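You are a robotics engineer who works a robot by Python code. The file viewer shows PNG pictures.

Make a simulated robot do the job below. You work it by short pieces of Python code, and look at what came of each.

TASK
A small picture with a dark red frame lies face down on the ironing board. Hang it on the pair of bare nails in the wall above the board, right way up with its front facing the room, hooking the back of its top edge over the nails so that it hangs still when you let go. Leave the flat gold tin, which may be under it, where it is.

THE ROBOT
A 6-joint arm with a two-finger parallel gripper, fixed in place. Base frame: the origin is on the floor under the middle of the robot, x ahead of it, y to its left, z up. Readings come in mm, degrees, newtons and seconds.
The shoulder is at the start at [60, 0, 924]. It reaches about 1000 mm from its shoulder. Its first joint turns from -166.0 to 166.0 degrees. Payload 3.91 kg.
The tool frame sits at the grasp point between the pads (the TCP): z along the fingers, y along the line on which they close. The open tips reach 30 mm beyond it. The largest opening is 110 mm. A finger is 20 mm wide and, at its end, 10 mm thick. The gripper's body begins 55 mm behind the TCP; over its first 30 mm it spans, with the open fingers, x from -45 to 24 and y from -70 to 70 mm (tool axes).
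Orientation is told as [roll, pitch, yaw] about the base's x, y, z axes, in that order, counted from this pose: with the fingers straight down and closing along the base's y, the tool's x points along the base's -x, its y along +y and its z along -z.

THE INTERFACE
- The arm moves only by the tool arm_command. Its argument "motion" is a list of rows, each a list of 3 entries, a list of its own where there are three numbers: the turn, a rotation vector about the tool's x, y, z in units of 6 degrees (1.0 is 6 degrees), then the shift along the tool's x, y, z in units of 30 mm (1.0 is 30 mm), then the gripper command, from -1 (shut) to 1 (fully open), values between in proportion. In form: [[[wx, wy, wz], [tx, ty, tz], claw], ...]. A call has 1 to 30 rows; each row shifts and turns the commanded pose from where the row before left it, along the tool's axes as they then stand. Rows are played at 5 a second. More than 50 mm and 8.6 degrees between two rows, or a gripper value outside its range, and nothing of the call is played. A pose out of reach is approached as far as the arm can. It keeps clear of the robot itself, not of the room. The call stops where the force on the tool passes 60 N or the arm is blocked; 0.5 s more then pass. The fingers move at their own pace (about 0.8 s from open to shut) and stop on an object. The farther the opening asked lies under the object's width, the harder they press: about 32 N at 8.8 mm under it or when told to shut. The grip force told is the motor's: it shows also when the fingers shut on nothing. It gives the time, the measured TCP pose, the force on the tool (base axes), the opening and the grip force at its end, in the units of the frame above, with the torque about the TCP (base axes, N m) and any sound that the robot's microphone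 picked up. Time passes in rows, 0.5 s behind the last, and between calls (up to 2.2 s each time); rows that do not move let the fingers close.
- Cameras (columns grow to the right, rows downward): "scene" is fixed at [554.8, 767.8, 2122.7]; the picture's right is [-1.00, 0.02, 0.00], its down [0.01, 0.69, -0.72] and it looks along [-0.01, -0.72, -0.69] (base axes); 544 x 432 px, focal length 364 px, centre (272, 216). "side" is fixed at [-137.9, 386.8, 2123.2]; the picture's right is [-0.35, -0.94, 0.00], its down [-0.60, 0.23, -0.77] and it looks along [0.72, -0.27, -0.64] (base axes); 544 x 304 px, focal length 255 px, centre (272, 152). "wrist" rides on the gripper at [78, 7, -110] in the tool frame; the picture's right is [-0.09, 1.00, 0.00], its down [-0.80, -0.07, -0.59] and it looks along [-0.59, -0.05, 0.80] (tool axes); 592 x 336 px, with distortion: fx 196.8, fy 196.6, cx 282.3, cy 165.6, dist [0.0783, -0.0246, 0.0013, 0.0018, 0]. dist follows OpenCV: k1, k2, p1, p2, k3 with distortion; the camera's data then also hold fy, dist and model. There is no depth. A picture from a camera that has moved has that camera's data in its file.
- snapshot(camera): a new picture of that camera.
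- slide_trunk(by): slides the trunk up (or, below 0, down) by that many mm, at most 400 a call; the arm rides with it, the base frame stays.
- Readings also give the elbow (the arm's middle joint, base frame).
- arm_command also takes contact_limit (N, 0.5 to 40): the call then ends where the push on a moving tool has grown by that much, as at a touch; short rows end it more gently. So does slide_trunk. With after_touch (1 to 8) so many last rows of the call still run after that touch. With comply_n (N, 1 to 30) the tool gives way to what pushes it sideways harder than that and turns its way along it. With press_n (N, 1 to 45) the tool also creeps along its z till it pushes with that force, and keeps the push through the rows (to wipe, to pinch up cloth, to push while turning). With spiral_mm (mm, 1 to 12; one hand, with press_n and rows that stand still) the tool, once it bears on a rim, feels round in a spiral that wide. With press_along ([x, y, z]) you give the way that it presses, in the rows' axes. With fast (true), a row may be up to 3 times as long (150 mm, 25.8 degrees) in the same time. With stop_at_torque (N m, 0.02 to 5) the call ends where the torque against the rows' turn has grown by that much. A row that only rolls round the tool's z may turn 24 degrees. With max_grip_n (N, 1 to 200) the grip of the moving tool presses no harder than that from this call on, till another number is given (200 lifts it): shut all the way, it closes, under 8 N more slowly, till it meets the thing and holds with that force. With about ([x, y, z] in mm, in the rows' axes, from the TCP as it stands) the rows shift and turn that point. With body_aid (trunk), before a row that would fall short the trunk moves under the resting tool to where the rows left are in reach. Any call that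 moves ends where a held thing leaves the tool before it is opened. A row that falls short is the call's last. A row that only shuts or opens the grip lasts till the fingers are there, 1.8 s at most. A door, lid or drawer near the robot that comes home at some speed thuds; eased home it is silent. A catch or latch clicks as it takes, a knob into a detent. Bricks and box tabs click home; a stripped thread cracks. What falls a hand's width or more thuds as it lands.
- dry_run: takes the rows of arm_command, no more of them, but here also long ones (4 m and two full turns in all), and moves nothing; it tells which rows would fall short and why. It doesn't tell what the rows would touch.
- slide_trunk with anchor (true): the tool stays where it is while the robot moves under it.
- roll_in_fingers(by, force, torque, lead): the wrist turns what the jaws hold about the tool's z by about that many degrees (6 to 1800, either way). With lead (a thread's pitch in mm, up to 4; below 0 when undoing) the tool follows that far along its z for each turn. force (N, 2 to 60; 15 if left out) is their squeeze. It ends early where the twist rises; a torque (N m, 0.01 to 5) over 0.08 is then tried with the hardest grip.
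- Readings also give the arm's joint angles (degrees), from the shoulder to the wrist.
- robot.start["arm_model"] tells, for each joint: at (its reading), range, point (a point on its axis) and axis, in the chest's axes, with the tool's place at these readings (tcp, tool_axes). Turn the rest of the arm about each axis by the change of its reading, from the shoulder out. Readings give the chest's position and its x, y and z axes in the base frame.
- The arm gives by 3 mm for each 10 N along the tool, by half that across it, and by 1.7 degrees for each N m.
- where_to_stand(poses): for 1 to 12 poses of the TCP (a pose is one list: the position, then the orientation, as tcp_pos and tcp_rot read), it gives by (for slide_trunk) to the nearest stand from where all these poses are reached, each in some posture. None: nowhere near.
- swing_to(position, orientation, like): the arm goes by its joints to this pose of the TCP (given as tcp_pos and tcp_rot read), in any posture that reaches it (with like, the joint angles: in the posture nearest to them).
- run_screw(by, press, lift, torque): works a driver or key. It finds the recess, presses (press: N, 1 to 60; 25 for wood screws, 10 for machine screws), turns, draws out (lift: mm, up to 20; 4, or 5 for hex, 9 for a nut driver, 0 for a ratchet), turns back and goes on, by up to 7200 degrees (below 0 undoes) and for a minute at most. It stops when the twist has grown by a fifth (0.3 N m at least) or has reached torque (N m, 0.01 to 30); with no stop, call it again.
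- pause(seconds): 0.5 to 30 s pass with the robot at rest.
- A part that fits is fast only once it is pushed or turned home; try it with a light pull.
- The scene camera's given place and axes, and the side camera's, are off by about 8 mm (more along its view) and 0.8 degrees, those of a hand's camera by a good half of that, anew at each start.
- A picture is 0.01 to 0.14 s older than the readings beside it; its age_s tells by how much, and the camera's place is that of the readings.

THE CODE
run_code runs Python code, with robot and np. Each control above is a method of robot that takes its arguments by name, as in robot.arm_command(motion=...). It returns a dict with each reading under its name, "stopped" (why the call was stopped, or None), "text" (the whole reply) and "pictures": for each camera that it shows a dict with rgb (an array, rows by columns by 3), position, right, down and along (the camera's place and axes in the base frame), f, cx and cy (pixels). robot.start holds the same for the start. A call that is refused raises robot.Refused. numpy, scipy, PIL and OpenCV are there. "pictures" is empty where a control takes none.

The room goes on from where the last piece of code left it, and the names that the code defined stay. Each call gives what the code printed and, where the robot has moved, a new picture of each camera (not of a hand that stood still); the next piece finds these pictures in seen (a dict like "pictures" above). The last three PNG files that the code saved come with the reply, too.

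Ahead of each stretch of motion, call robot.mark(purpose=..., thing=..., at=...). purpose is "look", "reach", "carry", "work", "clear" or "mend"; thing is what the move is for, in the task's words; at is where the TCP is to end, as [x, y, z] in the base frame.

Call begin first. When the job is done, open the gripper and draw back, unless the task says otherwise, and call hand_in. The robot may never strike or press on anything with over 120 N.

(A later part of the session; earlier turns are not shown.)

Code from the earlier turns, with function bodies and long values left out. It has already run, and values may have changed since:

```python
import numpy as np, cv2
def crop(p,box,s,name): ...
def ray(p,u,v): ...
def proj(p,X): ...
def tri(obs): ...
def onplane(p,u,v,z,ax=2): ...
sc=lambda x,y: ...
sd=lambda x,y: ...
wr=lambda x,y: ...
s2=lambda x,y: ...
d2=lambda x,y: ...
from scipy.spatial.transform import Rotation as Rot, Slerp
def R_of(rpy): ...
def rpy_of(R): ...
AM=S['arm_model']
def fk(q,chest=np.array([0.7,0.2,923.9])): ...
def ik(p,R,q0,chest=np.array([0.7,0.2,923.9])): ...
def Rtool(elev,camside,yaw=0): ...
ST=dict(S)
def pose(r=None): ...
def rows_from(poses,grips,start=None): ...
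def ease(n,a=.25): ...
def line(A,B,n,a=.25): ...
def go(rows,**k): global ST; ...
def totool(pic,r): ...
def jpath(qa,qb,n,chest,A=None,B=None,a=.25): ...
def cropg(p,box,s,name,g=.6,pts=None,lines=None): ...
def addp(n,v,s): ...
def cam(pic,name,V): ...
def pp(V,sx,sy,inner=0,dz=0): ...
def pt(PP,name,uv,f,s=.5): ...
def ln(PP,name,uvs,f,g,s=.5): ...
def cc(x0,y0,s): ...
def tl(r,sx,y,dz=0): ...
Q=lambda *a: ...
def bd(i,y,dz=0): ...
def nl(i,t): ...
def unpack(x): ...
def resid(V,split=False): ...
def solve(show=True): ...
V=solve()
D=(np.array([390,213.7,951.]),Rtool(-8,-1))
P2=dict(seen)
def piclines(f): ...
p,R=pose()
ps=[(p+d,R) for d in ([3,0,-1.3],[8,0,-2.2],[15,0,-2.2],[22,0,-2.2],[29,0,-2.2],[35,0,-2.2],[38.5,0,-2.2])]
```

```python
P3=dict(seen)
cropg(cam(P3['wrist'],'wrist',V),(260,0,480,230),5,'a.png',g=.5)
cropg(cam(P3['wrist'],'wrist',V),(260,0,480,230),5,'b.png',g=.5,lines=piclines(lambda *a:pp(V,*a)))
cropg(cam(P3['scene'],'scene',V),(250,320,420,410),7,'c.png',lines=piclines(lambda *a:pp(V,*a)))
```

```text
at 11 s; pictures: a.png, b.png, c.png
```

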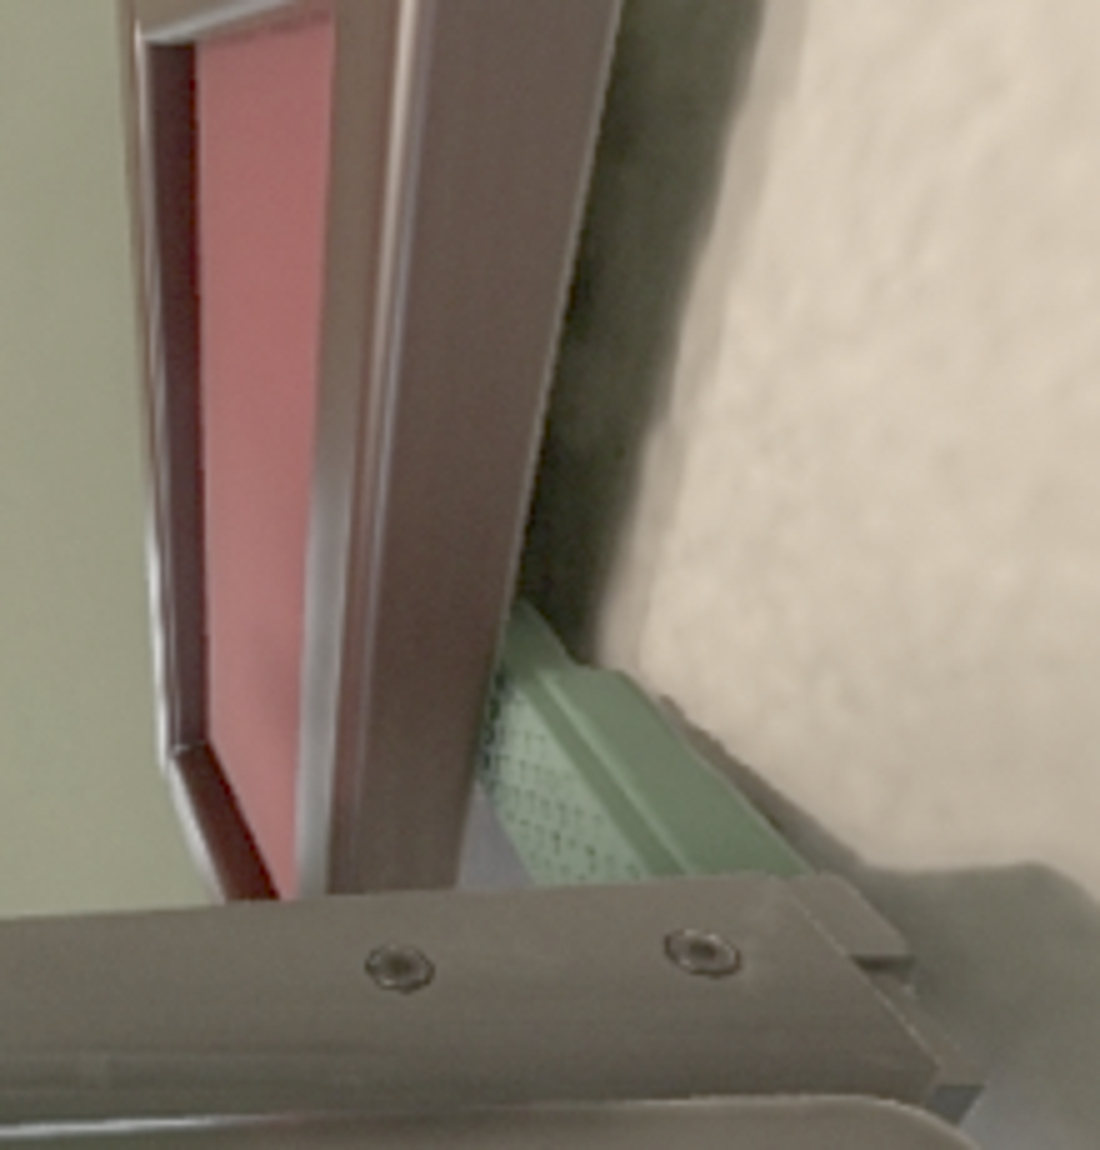

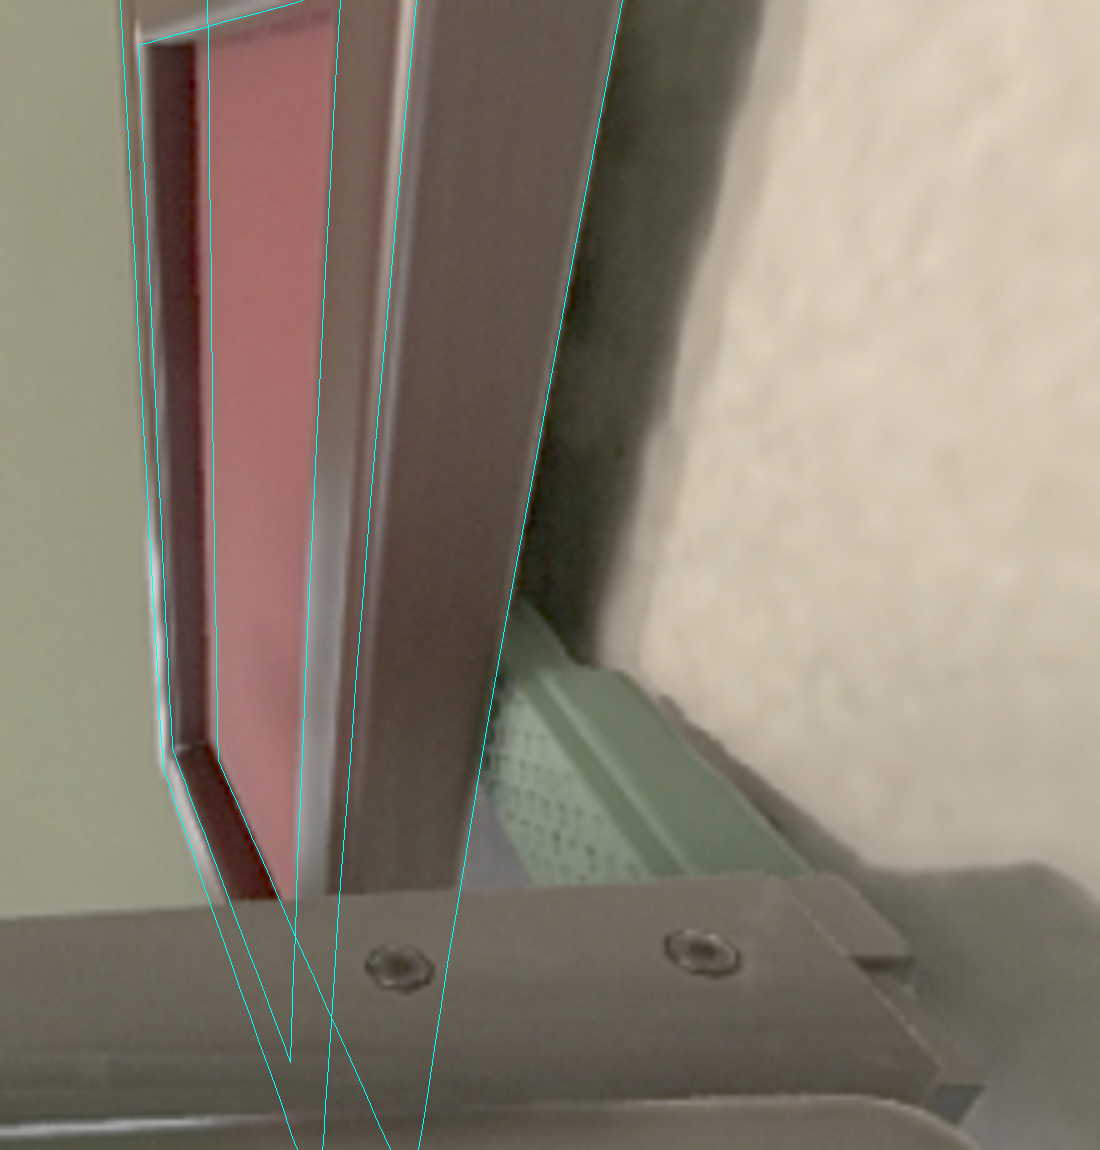

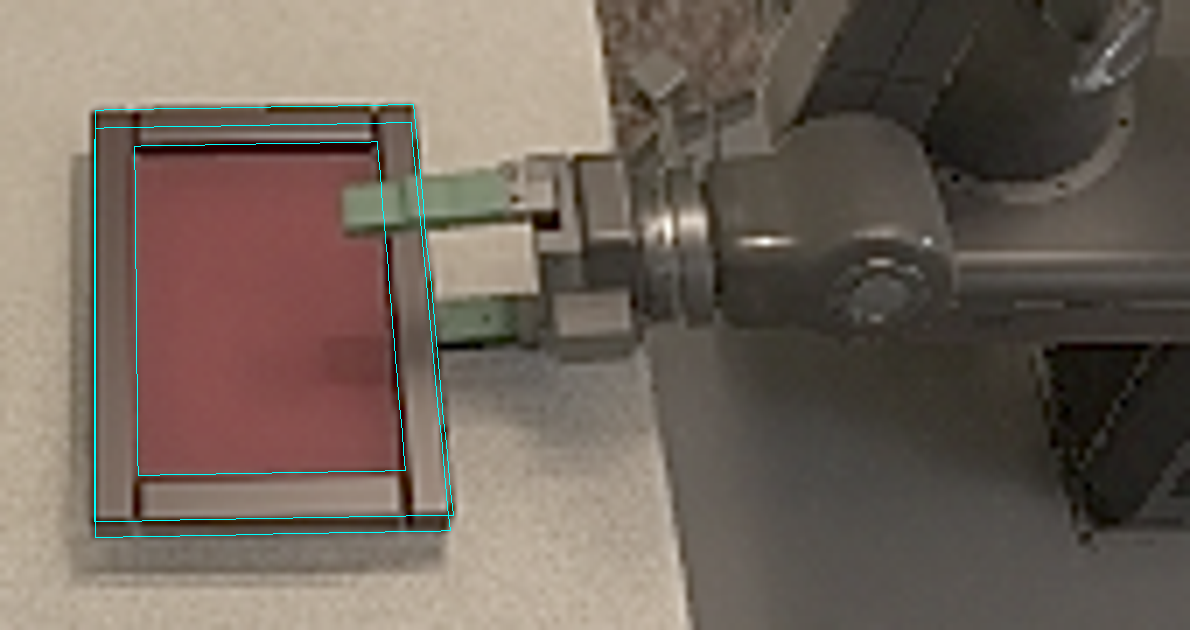

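```python
p,R=pose()
Rg=Rot.from_euler('y',11.5,degrees=True).as_matrix()@R
ps=[(p,R)]+line((p,R),(p+[3,0,0],Rg),9,0)+[(p+[3,0,0],Rg)]*3
gaps=[100,90,80,70,60,50,41,33,26,20,14,0,0]
robot.mark(purpose="reach",thing="picture",at=ps[-1][0].tolist())
r4=go(rows_from(ps,[g/55-1 for g in gaps]))
```

```text
clock: 15.4
tcp_pos: [432.6, 214.1, 950.7]
tcp_rot: [-69.9, 0.1, 90.0]
wrist_force: [1.3, 0.0, -0.5]
mean force: [-0.13, -0.04, -0.06]
wrist_torque: [0.01, 0.14, 0.01]
finger_gap: 20.9
finger_force: 32.5
joint angles: [-41.8, 21.8, 0.0, 131.9, -127.2, 51.9, 67.9]
elbow: [144.2, 77.2, 1340.5]
joints allow a turn about the tool's z of: [100.0, -240.0]
trunk travel left (down, up): [-339.0, 201.0]
chest position: [0.4, 0.6, 923.3]
chest axes: [[1.0, 0.0, -0.0003], [0.0, 1.0, -0.0007], [0.0003, 0.0007, 1.0]]
at 15 s; pictures: scene, wrist, side
```

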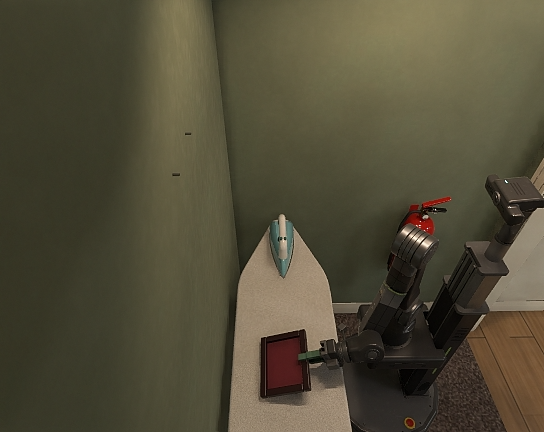

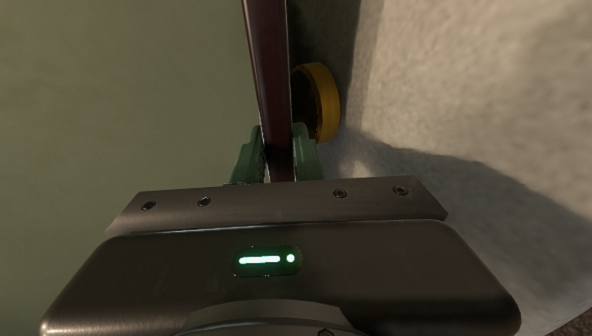

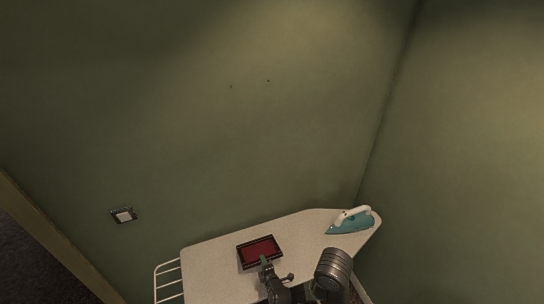

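```python
P4=dict(seen)
def held(r,hp=(0,0,0,0,0,0),dim=None):
    # picture in tool: bottom edge centre at hp[:3], rotvec hp[3:] (deg); back face towards -y tool
    p,R=pose(r) if isinstance(r,dict) else r
    Hh,W,b,T,D=V['dim'] if dim is None else dim
    Rh=Rot.from_rotvec(hp[3:],degrees=True).as_matrix()
    return lambda sx,sy,inner=0,dz=0:p+R@(np.array(hp[:3])+Rh@[-sy*(W/2-inner*b),-T/2+[0,T,D][dz],Hh/2+sx*(Hh/2-inner*b)])
cropg(cam(P4['wrist'],'wrist',V),(200,0,400,200),5,'a.png',g=.5)
cropg(cam(P4['scene'],'scene',V),(250,320,370,410),10,'b.png',g=.5)
cropg(cam(P4['scene'],'scene',V),(250,320,370,410),10,'c.png',g=.5,lines=piclines(held(r4)))
```

```text
at 15 s; pictures: a.png, b.png, c.png
```

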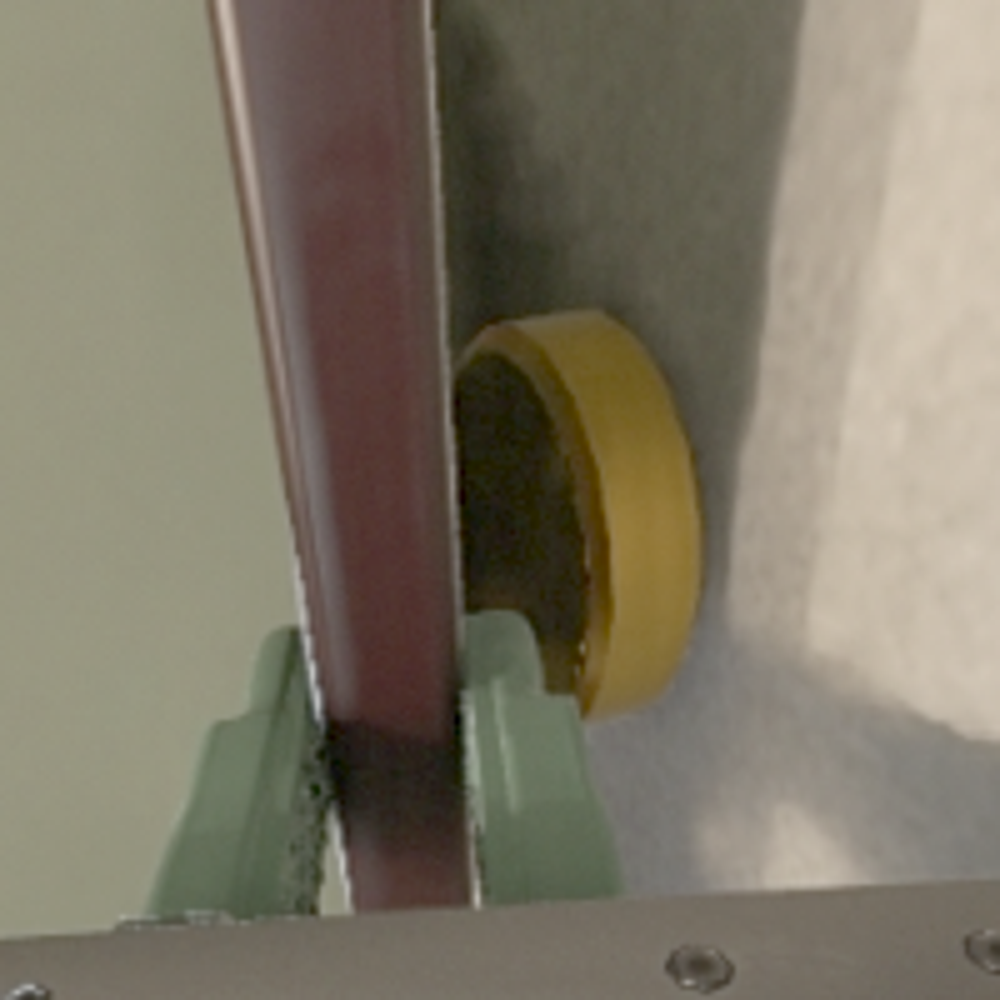

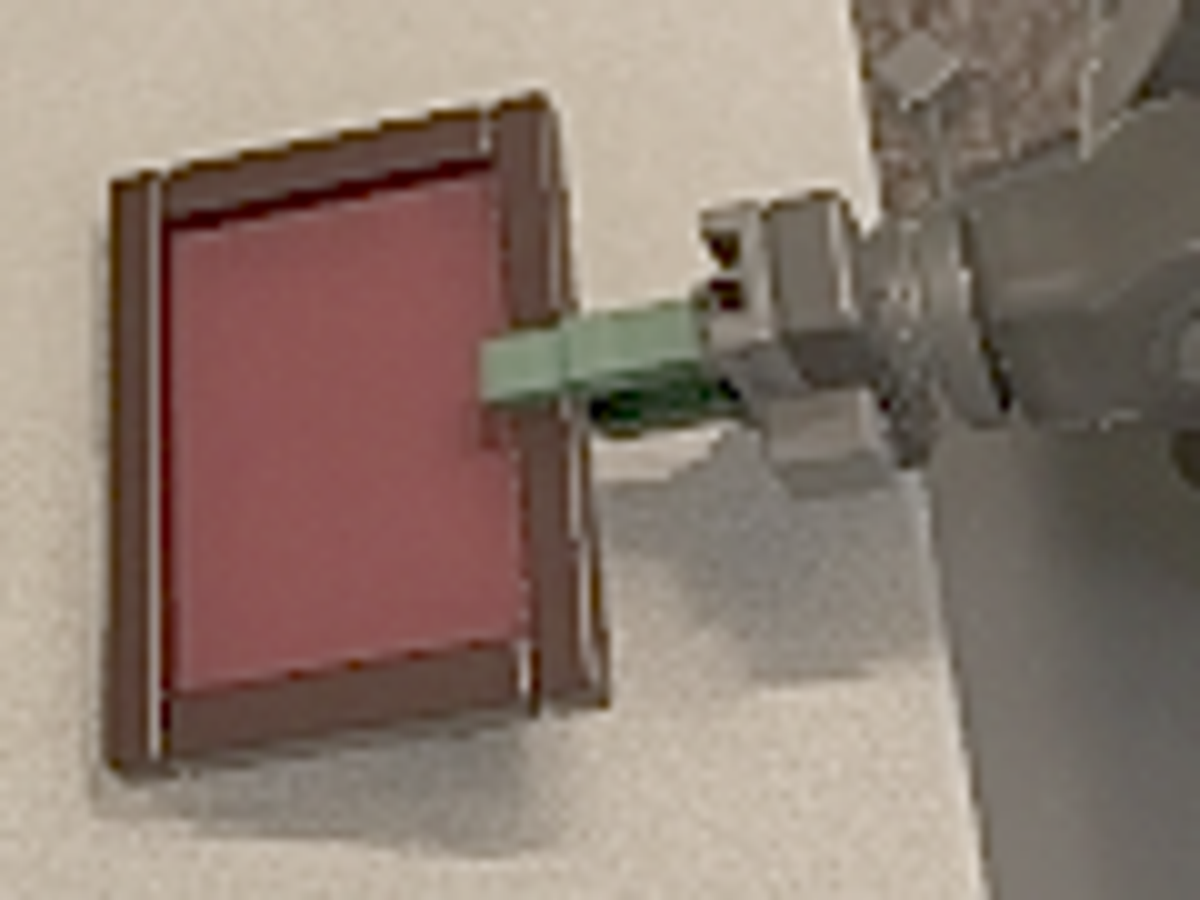

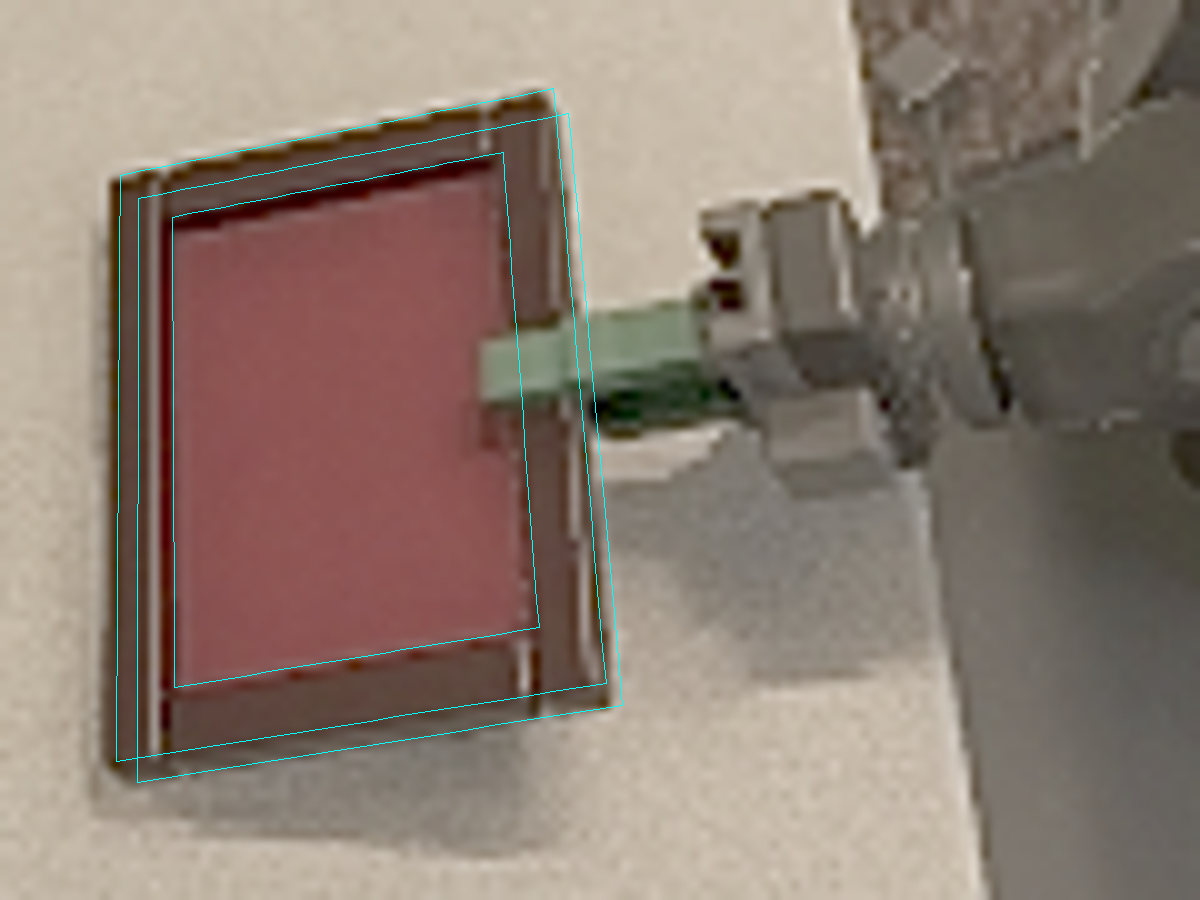

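```python
from scipy.interpolate import PchipInterpolator,CubicSpline,BPoly
ch=np.array(ST['chest position']);q4=np.array(ST['joint angles'])
H=(np.array([610,152,1570.]),Rtool(70,1))
qH,e=ik(*H,[-23,29,0,40,11,-49,60],ch)
qL,e=ik(np.array([400,214,1150.]),Rtool(-5,-1),q4,ch);print(qL)
ctrl=np.array([q4,qL,[-52,-8,0,92,-60,0,48],[-44,2,0,72,-10,-45,52],qH])
bz=BPoly(ctrl[:,None,:],[0,1])
ts=np.linspace(0,1,400);A=pose()
raw=[fk(bz(t),ch)[:2] for t in ts]
def corr(t,p,R):
    R=Rot.from_matrix(R).as_matrix()
    return (p+(1-t)*(A[0]-raw[0][0])+t*(H[0]-raw[-1][0]),Rot.from_rotvec((1-t)*Rot.from_matrix(A[1]@raw[0][1].T).as_rotvec()+t*Rot.from_matrix(H[1]@raw[-1][1].T).as_rotvec()).as_matrix()@R)
cost=np.r_[0,np.cumsum([np.hypot(np.linalg.norm(b[0]-a[0])/40,np.degrees(Rot.from_matrix(a[1].T@b[1]).magnitude())/8) for a,b in zip(raw,raw[1:])])]
tt=np.interp(ease(46,.15)*cost[-1],cost,ts)
carry=[corr(t,*fk(bz(t),ch)[:2]) for t in tt]
for i,(p,R) in enumerate(carry):
    f=held((p,R),(0,0,4,0,0,0));cs=np.array([f(a,b,0,d) for a in(-1,1) for b in(-1,1) for d in(0,1)])
    print(i,p,R[:,2].round(2).tolist(),R[:,1].round(2).tolist(),'maxx',cs[:,0].max().round(),'minz',cs[:,2].min().round(),bz(tt[i]).round())
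rows=rows_from(carry,-1)
print(max(np.linalg.norm(r[0]) for r in rows)*6,max(np.linalg.norm(r[1]) for r in rows)*30)
print(robot.dry_run(motion=rows[:30])['text']);print(robot.dry_run(motion=rows_from(carry[1::2],-1))['text'])
```

```text
[ -53.2   -1.     0.   123.8 -107.4   56.7   36.4]
0 [432.9 215.3 956.9] [0.94, 0.0, -0.33] [-0.33, -0.0, -0.94] maxx 593.0 minz 892.0 [ -42.   21.    0.  132. -127.   52.   67.]
1 [433.4 217.3 967.4] [0.95, 0.0, -0.32] [-0.32, -0.0, -0.95] maxx 595.0 minz 905.0 [ -43.   20.    0.  131. -126.   52.   65.]
2 [434.2 220.  982.3] [0.95, 0.0, -0.3] [-0.3, 0.0, -0.95] maxx 596.0 minz 924.0 [ -43.   18.    0.  130. -124.   52.   63.]
3 [ 435.3  223.8 1001.6] [0.96, 0.0, -0.28] [-0.28, 0.02, -0.96] maxx 598.0 minz 944.0 [ -44.   16.    0.  129. -121.   52.   61.]
4 [ 436.8  228.7 1024.4] [0.96, 0.01, -0.27] [-0.27, 0.05, -0.96] maxx 600.0 minz 965.0 [ -46.   14.    0.  127. -118.   50.   58.]
5 [ 438.6  235.1 1048.5] [0.96, 0.02, -0.28] [-0.28, 0.11, -0.96] maxx 602.0 minz 983.0 [ -47.   11.    0.  125. -113.   48.   55.]
6 [ 440.4  242.7 1069.9] [0.95, 0.05, -0.29] [-0.3, 0.18, -0.94] maxx 603.0 minz 994.0 [ -48.    9.    0.  122. -109.   45.   53.]
7 [ 441.7  251.1 1088.4] [0.95, 0.08, -0.31] [-0.32, 0.25, -0.91] maxx 603.0 minz 1002.0 [ -48.    7.    0.  120. -104.   42.   51.]
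8 [ 442.7  259.9 1105.1] [0.93, 0.12, -0.33] [-0.36, 0.31, -0.88] maxx 602.0 minz 1007.0 [ -49.    5.    0.  118. -100.   39.   50.]
9 [ 443.3  269.2 1120.8] [0.92, 0.17, -0.35] [-0.39, 0.38, -0.84] maxx 602.0 minz 1013.0 [-49.   4.   0. 115. -96.  36.  49.]
10 [ 443.5  278.7 1136.1] [0.91, 0.22, -0.36] [-0.42, 0.44, -0.79] maxx 601.0 minz 1020.0 [-49.   3.   0. 113. -92.  33.  48.]
11 [ 443.4  288.3 1151.4] [0.89, 0.28, -0.36] [-0.46, 0.49, -0.74] maxx 599.0 minz 1027.0 [-49.   2.   0. 111. -88.  30.  48.]
12 [ 443.1  297.8 1166.9] [0.87, 0.33, -0.36] [-0.49, 0.54, -0.69] maxx 597.0 minz 1037.0 [-49.   2.   0. 109. -85.  26.  48.]
13 [ 442.5  307.  1182.7] [0.85, 0.39, -0.35] [-0.52, 0.57, -0.63] maxx 594.0 minz 1049.0 [-49.   1.   0. 107. -82.  23.  48.]
14 [ 441.7  315.8 1199. ] [0.83, 0.44, -0.33] [-0.55, 0.61, -0.57] maxx 591.0 minz 1063.0 [-49.   1.   0. 105. -78.  20.  48.]
15 [ 440.8  324.2 1215.7] [0.81, 0.5, -0.31] [-0.58, 0.63, -0.51] maxx 587.0 minz 1078.0 [-49.   1.   0. 104. -75.  17.  47.]
16 [ 439.9  331.9 1233. ] [0.79, 0.55, -0.28] [-0.61, 0.65, -0.45] maxx 583.0 minz 1096.0 [-49.   0.   0. 102. -72.  14.  48.]
17 [ 438.9  339.  1250.7] [0.77, 0.59, -0.25] [-0.64, 0.67, -0.38] maxx 579.0 minz 1116.0 [-49.   0.   0. 100. -69.  11.  48.]
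18 [ 437.9  345.3 1268.9] [0.74, 0.64, -0.21] [-0.67, 0.67, -0.32] maxx 574.0 minz 1138.0 [-49.   0.   0.  98. -65.   9.  48.]
19 [ 437.   350.7 1287.5] [0.72, 0.68, -0.16] [-0.69, 0.67, -0.26] maxx 570.0 minz 1162.0 [-48.   0.   0.  97. -62.   6.  48.]
20 [ 436.2  355.2 1306.5] [0.7, 0.71, -0.11] [-0.72, 0.67, -0.2] maxx 565.0 minz 1188.0 [-48.   0.   0.  95. -59.   3.  48.]
21 [ 435.6  358.6 1325.8] [0.67, 0.74, -0.06] [-0.74, 0.66, -0.14] maxx 561.0 minz 1215.0 [-48.   0.   0.  93. -56.  -0.  48.]
22 [ 435.2  361.1 1345.3] [0.65, 0.76, -0.0] [-0.76, 0.65, -0.08] maxx 556.0 minz 1244.0 [-47.   0.   0.  91. -53.  -3.  49.]
23 [ 435.1  362.3 1364.9] [0.62, 0.78, 0.06] [-0.78, 0.63, -0.02] maxx 552.0 minz 1264.0 [-47.   1.   0.  90. -50.  -6.  49.]
24 [ 435.4  362.5 1384.6] [0.6, 0.79, 0.12] [-0.8, 0.6, 0.03] maxx 548.0 minz 1285.0 [-46.   1.   0.  88. -47.  -9.  49.]
25 [ 436.   361.4 1404.2] [0.58, 0.79, 0.19] [-0.82, 0.57, 0.08] maxx 544.0 minz 1305.0 [-46.   1.   0.  86. -44. -12.  50.]
26 [ 437.2  359.1 1423.6] [0.56, 0.79, 0.25] [-0.83, 0.54, 0.13] maxx 541.0 minz 1327.0 [-45.   2.   0.  84. -41. -14.  50.]
27 [ 438.9  355.5 1442.8] [0.53, 0.78, 0.32] [-0.85, 0.51, 0.17] maxx 538.0 minz 1348.0 [-45.   2.   0.  83. -38. -17.  50.]
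28 [ 441.3  350.6 1461.5] [0.51, 0.77, 0.38] [-0.86, 0.47, 0.21] maxx 537.0 minz 1370.0 [-44.   3.   0.  81. -35. -20.  51.]
29 [ 444.5  344.4 1479.6] [0.49, 0.75, 0.45] [-0.87, 0.43, 0.24] maxx 536.0 minz 1393.0 [-43.   4.   0.  79. -31. -23.  51.]
30 [ 448.5  336.9 1497. ] [0.47, 0.72, 0.51] [-0.88, 0.39, 0.28] maxx 536.0 minz 1415.0 [-43.   4.   0.  77. -28. -26.  52.]
31 [ 453.4  328.  1513.4] [0.46, 0.68, 0.58] [-0.89, 0.34, 0.3] maxx 538.0 minz 1436.0 [-42.   5.   0.  75. -25. -29.  52.]
32 [ 459.5  317.9 1528.7] [0.44, 0.63, 0.64] [-0.9, 0.3, 0.32] maxx 542.0 minz 1458.0 [-41.   6.   0.  73. -22. -32.  53.]
33 [ 466.8  306.4 1542.6] [0.42, 0.58, 0.69] [-0.91, 0.25, 0.34] maxx 548.0 minz 1478.0 [-40.   7.   0.  71. -18. -34.  53.]
34 [ 475.5  293.8 1554.8] [0.41, 0.53, 0.74] [-0.91, 0.21, 0.35] maxx 555.0 minz 1497.0 [-39.   9.   0.  69. -15. -37.  54.]
35 [ 485.7  280.  1565.3] [0.4, 0.47, 0.79] [-0.92, 0.17, 0.36] maxx 564.0 minz 1515.0 [-37.  10.   0.  67. -12. -40.  55.]
36 [ 497.4  265.1 1573.6] [0.38, 0.4, 0.83] [-0.92, 0.13, 0.36] maxx 574.0 minz 1531.0 [-36.  12.   0.  64.  -8. -43.  55.]
37 [ 510.9  249.3 1579.6] [0.37, 0.34, 0.86] [-0.93, 0.1, 0.36] maxx 586.0 minz 1545.0 [-35.  13.   0.  62.  -5. -45.  56.]
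38 [ 525.9  232.8 1583.2] [0.37, 0.27, 0.89] [-0.93, 0.07, 0.36] maxx 599.0 minz 1556.0 [-33.  15.   0.  60.  -2. -48.  57.]
39 [ 542.5  215.6 1584.2] [0.36, 0.2, 0.91] [-0.93, 0.04, 0.36] maxx 614.0 minz 1564.0 [-31.  17.   0.  57.   1. -50.  58.]
40 [ 559.5  198.9 1583. ] [0.35, 0.14, 0.92] [-0.94, 0.03, 0.35] maxx 630.0 minz 1569.0 [-30.  19.   0.  55.   4. -52.  59.]
41 [ 574.7  184.4 1580.3] [0.35, 0.09, 0.93] [-0.94, 0.01, 0.35] maxx 643.0 minz 1572.0 [-28.  21.   0.  53.   6. -53.  59.]
42 [ 587.7  172.4 1577.2] [0.35, 0.06, 0.94] [-0.94, 0.01, 0.35] maxx 655.0 minz 1572.0 [-27.  22.   0.  51.   8. -54.  60.]
43 [ 598.   163.  1574.1] [0.34, 0.03, 0.94] [-0.94, 0.0, 0.34] maxx 665.0 minz 1572.0 [-26.  24.   0.  50.   9. -55.  60.]
44 [ 605.4  156.2 1571.6] [0.34, 0.01, 0.94] [-0.94, 0.0, 0.34] maxx 671.0 minz 1571.0 [-25.  24.   0.  49.  10. -55.  61.]
45 [ 610.  152. 1570.] [0.34, -0.0, 0.94] [-0.94, -0.0, 0.34] maxx 676.0 minz 1571.0 [-25.  25.   0.  49.  10. -56.  61.]
5.258280537326551 24.947731168837503
every row is in reach
every row is in reach
at 15 s; pictures: scene, wrist, side
```

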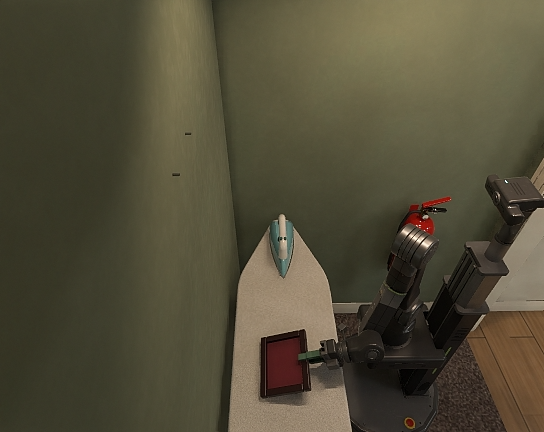

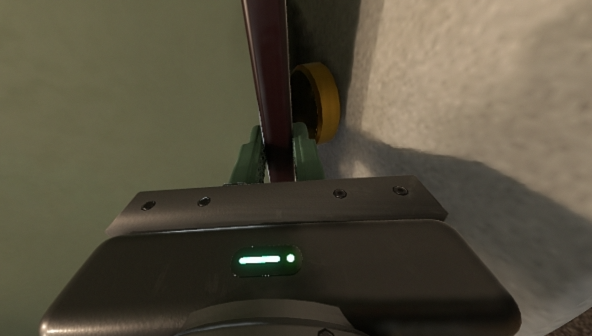

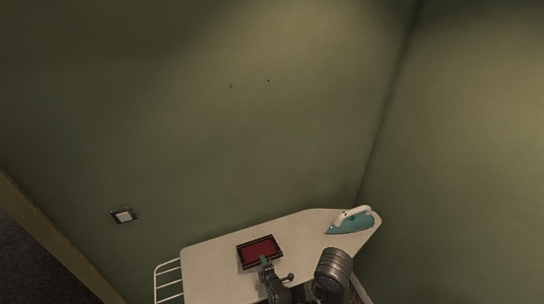

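```python
cm_=np.interp(tt[33],ts,cost)
t1=np.interp(ease(30,.15)*cm_,cost,ts)
part1=[corr(t,*fk(bz(t),ch)[:2]) for t in t1]
rows=rows_from(part1,-1)
print(max(np.linalg.norm(r[0]) for r in rows)*6,max(np.linalg.norm(r[1]) for r in rows)*30)
d=robot.dry_run(motion=rows)['text'];print(d)
if 'every row' in d:
    robot.mark(purpose="carry",thing="picture",at=H[0].tolist())
    r5=go(rows)
```

```text
6.192172100831613 31.50512690285352
every row is in reach
clock: 21.9
tcp_pos: [462.1, 303.7, 1542.3]
tcp_rot: [154.3, -39.3, -88.4]
wrist_force: [-0.9, -1.1, -2.2]
wrist_torque: [-0.1, 0.06, -0.02]
finger_gap: 20.9
finger_force: 32.3
joint angles: [-40.1, 6.9, 0.0, 71.7, -17.9, -35.1, 52.9]
elbow: [59.7, -0.6, 1356.9]
joints allow a turn about the tool's z of: [120.0, -220.0]
trunk travel left (down, up): [-339.0, 201.0]
chest position: [0.4, 0.5, 923.3]
chest axes: [[1.0, 0.0, -0.0003], [0.0, 1.0, -0.0006], [0.0003, 0.0006, 1.0]]
at 22 s; pictures: scene, wrist, side
```

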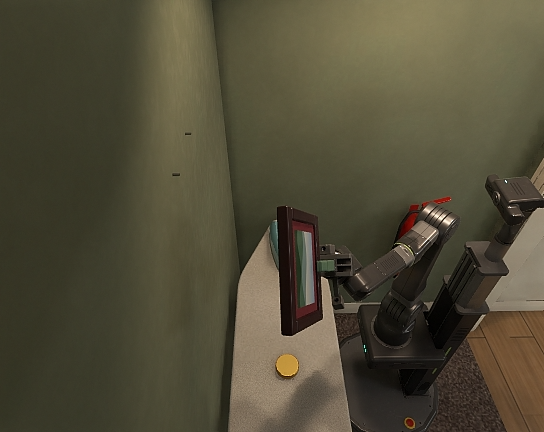

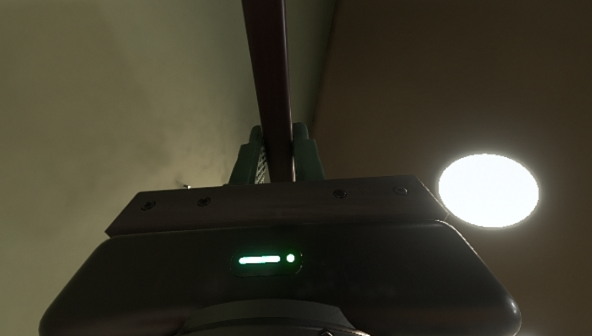

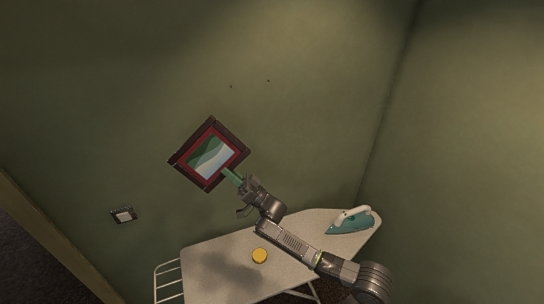

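```python
P5=dict(seen)
cropg(P5['side'],(155,105,275,215),9,'a.png',g=.8)
cropg(P5['scene'],(260,195,380,390),6,'b.png',g=.8)
cropg(cam(P5['side'],'side',V),(155,105,275,215),9,'c.png',g=.8,lines=piclines(held(r5,(0,0,4,0,0,0))))
```

```text
at 22 s; pictures: a.png, b.png, c.png
```

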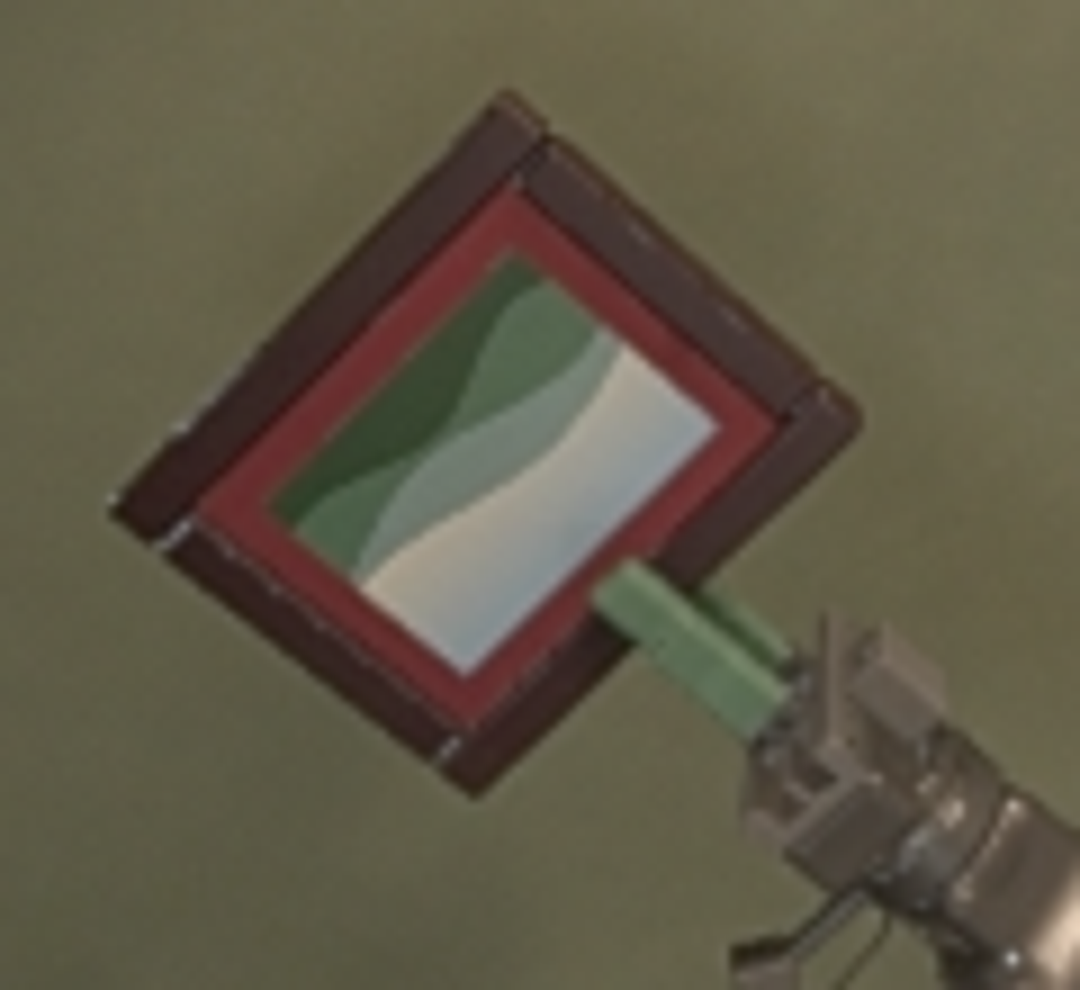

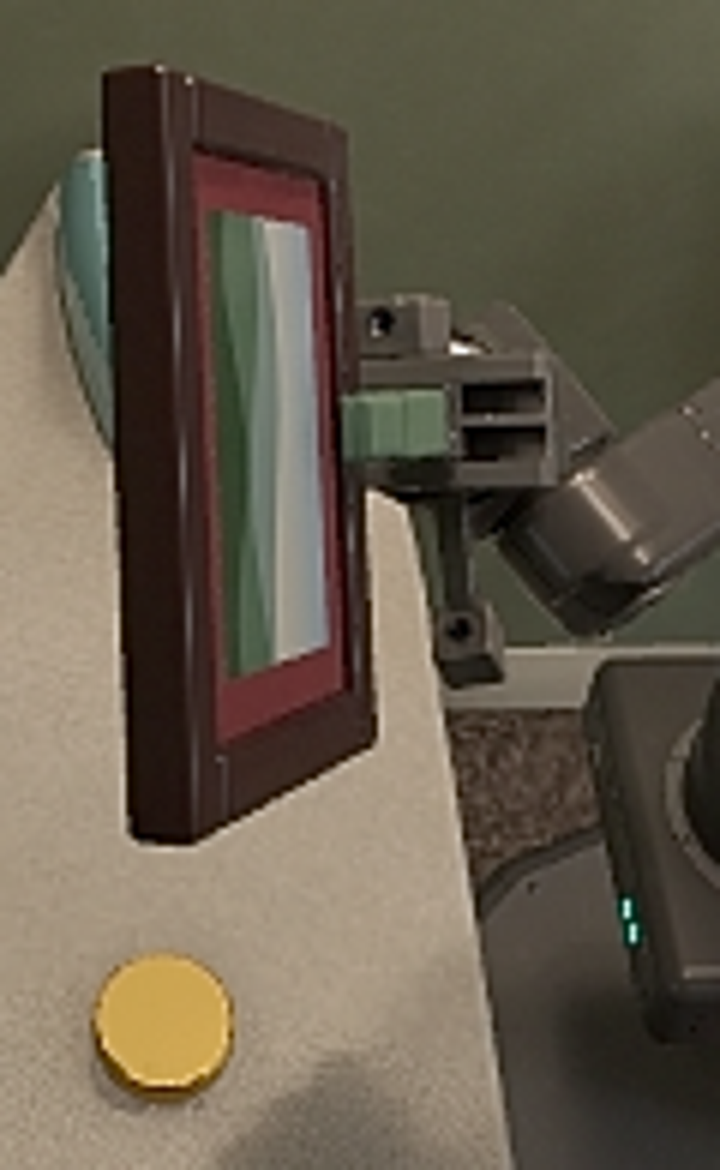

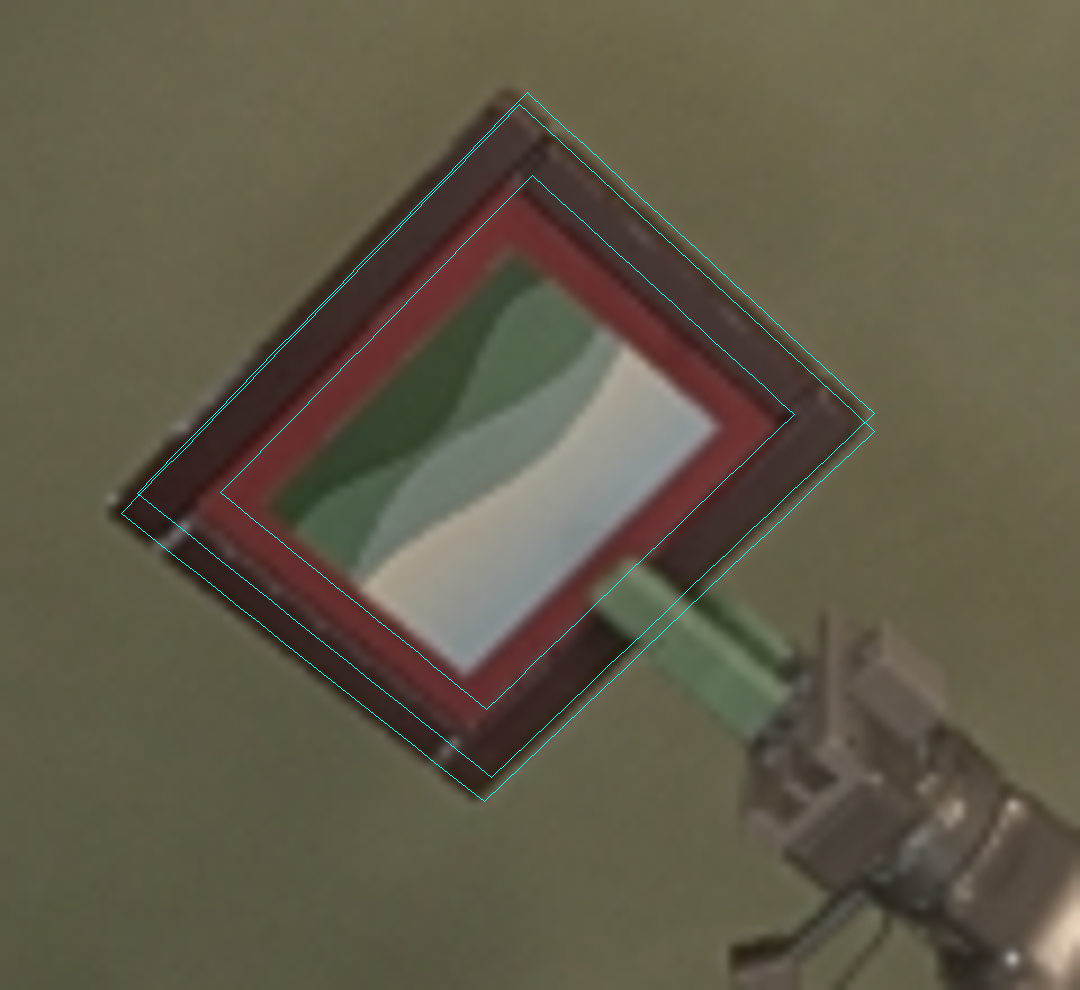

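```python
cs_,cd_=cam(P5['scene'],'scene',V),cam(P5['side'],'side',V)
def blob(pic,box):
    a=pic['rgb'][box[1]:box[3],box[0]:box[2]].astype(float);m=((a[...,0]-a[...,2])>90)&(a[...,0]>150);v,u=np.nonzero(m);return u.mean()+box[0],v.mean()+box[1],m.sum(),np.ptp(u)+1
b1=blob(cs_,(270,345,305,385));b2=blob(cd_,(245,240,275,270));print(b1,b2)
print(tri([(cs_,*b1[:2]),(cd_,*b2[:2])]),onplane(cs_,*b1[:2],900))
def fk_axes(q,chest):
    T=np.eye(3);ax=[]
    for i in range(7):
        a=np.array(AM['axis'][i]);ax.append(T@a)
        if np.linalg.norm(a)>.5: T=T@Rot.from_rotvec(a/np.linalg.norm(a)*np.radians(q[i]-AM['at'][i])).as_matrix()
    return np.array(ax)
RNG=np.array(AM['range'])
def allik(p,R,chest):
    out=[]
    w=p-205*R[:,2];j1=-np.degrees(np.arctan2(w[1],w[0]-60))
    for j4 in(-120,-40,40,120):
        for j5 in(-70,70):
            q,e=ik(p,R,[j1,35,0,90,j4,j5,0],chest);q=(q+180)%360-180
            if e<.5 and q[3]>0 and abs(q[0])<100 and not any(np.abs(q-o).max()<2 for o in out): out.append(q)
    return out
TIN=np.array([501,214,900.])
for dz in (0,150):
  for az,css in [(90,[-1]),(105,[-1]),(120,[-1]),(-90,[-1,1]),(-75,[-1,1]),(-60,[-1,1])]:
    for c_ in css:
        R=Rtool(-8,c_,az);p=TIN+[0,0,50]-73*np.array([np.cos(np.radians(az)),np.sin(np.radians(az)),0])
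        for q in allik(p,R,ch+[0,0,dz]):
            pts=fk(q,ch+[0,0,dz])[2];ax=fk_axes(q,ch)
            print(dz,az,c_,q.round(),'ok' if ((q>=RNG[:,0])&(q<=RNG[:,1])).all() else 'LIM','wrist',pts[5].round(),'fore end',(pts[5]+65*ax[5]).round())
```

```text
(np.float64(286.9036458333333), np.float64(364.6067708333333), np.int64(384), np.int64(23)) (np.float64(259.02515723270443), np.float64(254.52201257861634), np.int64(159), np.int64(15))
(array([501.3, 213.3, 898.3]), [[0.0, 0.0], [0.0, -0.0]]) [501.4 214.  900. ]
0 90 -1 [  10.   41.    0.  107. -103.  -88.  -59.] ok wrist [501. -62. 979.] fore end [445. -67. 946.]
0 90 -1 [  7.  39.   0.  89.  80.  90. 142.] ok wrist [501. -62. 979.] fore end [ 541.  -55. 1029.]
0 105 -1 [   9.   47.    0.   94. -114.  -98.  -55.] ok wrist [572. -53. 979.] fore end [523. -71. 941.]
0 105 -1 [  4.  45.   0.  77.  73. 101. 145.] ok wrist [572. -53. 979.] fore end [ 606.  -36. 1031.]
0 120 -1 [   6.   53.    0.   80. -122. -109.  -52.] ok wrist [639. -25. 978.] fore end [598. -55. 939.]
0 120 -1 [  0.  51.   0.  65.  68. 113. 148.] ok wrist [639. -25. 979.] fore end [ 665.   -1. 1033.]
0 -90 -1 [-52.  61.   0.  61. -49. 125.  50.] LIM wrist [501. 490. 979.] fore end [451. 496. 937.]
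0 -90 -1 [ -46.   59.    0.   47.  116. -130. -151.] LIM wrist [501. 490. 979.] fore end [ 533.  482. 1035.]
0 -90 1 [ -46.   59.    0.   47.  116. -130.   30.] LIM wrist [501. 490. 979.] fore end [ 533.  482. 1035.]
0 -90 1 [ -52.   61.    0.   61.  -49.  125. -130.] LIM wrist [501. 490. 978.] fore end [451. 496. 937.]
0 -75 -1 [-56.  56.   0.  74. -55. 114.  51.] ok wrist [429. 481. 979.] fore end [379. 473. 938.]
0 -75 -1 [ -50.   53.    0.   59.  113. -118. -149.] LIM wrist [430. 481. 979.] fore end [ 464.  482. 1034.]
0 -75 1 [ -50.   53.    0.   59.  113. -118.   31.] LIM wrist [430. 481. 979.] fore end [ 464.  482. 1034.]
0 -75 1 [ -56.   56.    0.   74.  -55.  114. -129.] ok wrist [429. 481. 978.] fore end [379. 473. 938.]
0 -60 -1 [-59.  50.   0.  88. -62. 103.  53.] ok wrist [363. 453. 979.] fore end [315. 432. 940.]
0 -60 -1 [ -54.   47.    0.   72.  109. -106. -146.] ok wrist [363. 453. 979.] fore end [ 398.  464. 1032.]
0 -60 1 [ -54.   47.    0.   72.  109. -106.   34.] ok wrist [363. 453. 979.] fore end [ 398.  465. 1032.]
0 -60 1 [ -59.   50.    0.   88.  -62.  103. -127.] ok wrist [363. 453. 978.] fore end [315. 432. 940.]
150 90 -1 [  10.   61.    0.  106. -101.  -84.  -77.] ok wrist [501. -62. 979.] fore end [438. -64. 964.]
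150 90 -1 [  7.  58.   0.  88.  80.  87. 124.] ok wrist [501. -62. 979.] fore end [ 555.  -57. 1014.]
150 105 -1 [   9.   64.    0.   93. -115.  -92.  -69.] ok wrist [572. -53. 979.] fore end [515. -71. 956.]
150 105 -1 [  4.  62.   0.  76.  71.  96. 130.] ok wrist [572. -53. 979.] fore end [ 619.  -34. 1020.]
150 120 -1 [   6.   68.    0.   79. -125. -102.  -64.] ok wrist [639. -25. 979.] fore end [591. -58. 950.]
150 120 -1 [ -0.  66.   0.  64.  64. 107. 134.] ok wrist [639. -25. 979.] fore end [ 676.    4. 1023.]
150 -90 -1 [-52.  75.   0.  59. -43. 118.  60.] LIM wrist [501. 490. 979.] fore end [445. 494. 947.]
150 -90 -1 [ -45.   73.    0.   47.  124. -123. -137.] LIM wrist [501. 490. 979.] fore end [ 545.  483. 1026.]
150 -90 1 [ -45.   73.    0.   47.  124. -123.   43.] LIM wrist [501. 490. 979.] fore end [ 545.  483. 1026.]
150 -90 1 [ -52.   75.    0.   59.  -43.  118. -120.] LIM wrist [501. 490. 978.] fore end [445. 495. 947.]
150 -75 -1 [-56.  70.   0.  73. -51. 106.  62.] ok wrist [429. 481. 979.] fore end [373. 470. 948.]
150 -75 -1 [ -49.   68.    0.   59.  119. -111. -135.] ok wrist [430. 481. 979.] fore end [ 476.  486. 1024.]
150 -75 1 [ -49.   68.    0.   59.  119. -111.   45.] ok wrist [430. 481. 979.] fore end [ 476.  486. 1024.]
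150 -75 1 [ -56.   70.    0.   73.  -51.  106. -118.] ok wrist [429. 481. 978.] fore end [373. 470. 948.]
150 -60 -1 [-60.  66.   0.  87. -60.  96.  66.] ok wrist [363. 453. 979.] fore end [310. 426. 953.]
150 -60 -1 [ -54.   64.    0.   71.  113. -101. -132.] ok wrist [363. 453. 979.] fore end [ 408.  472. 1022.]
150 -60 1 [ -54.   64.    0.   71.  113. -101.   48.] ok wrist [363. 453. 979.] fore end [ 408.  472. 1021.]
150 -60 1 [ -60.   66.    0.   87.  -60.   96. -114.] ok wrist [363. 453. 978.] fore end [310. 426. 953.]
at 22 s; pictures: none, as the robot has not moved
```

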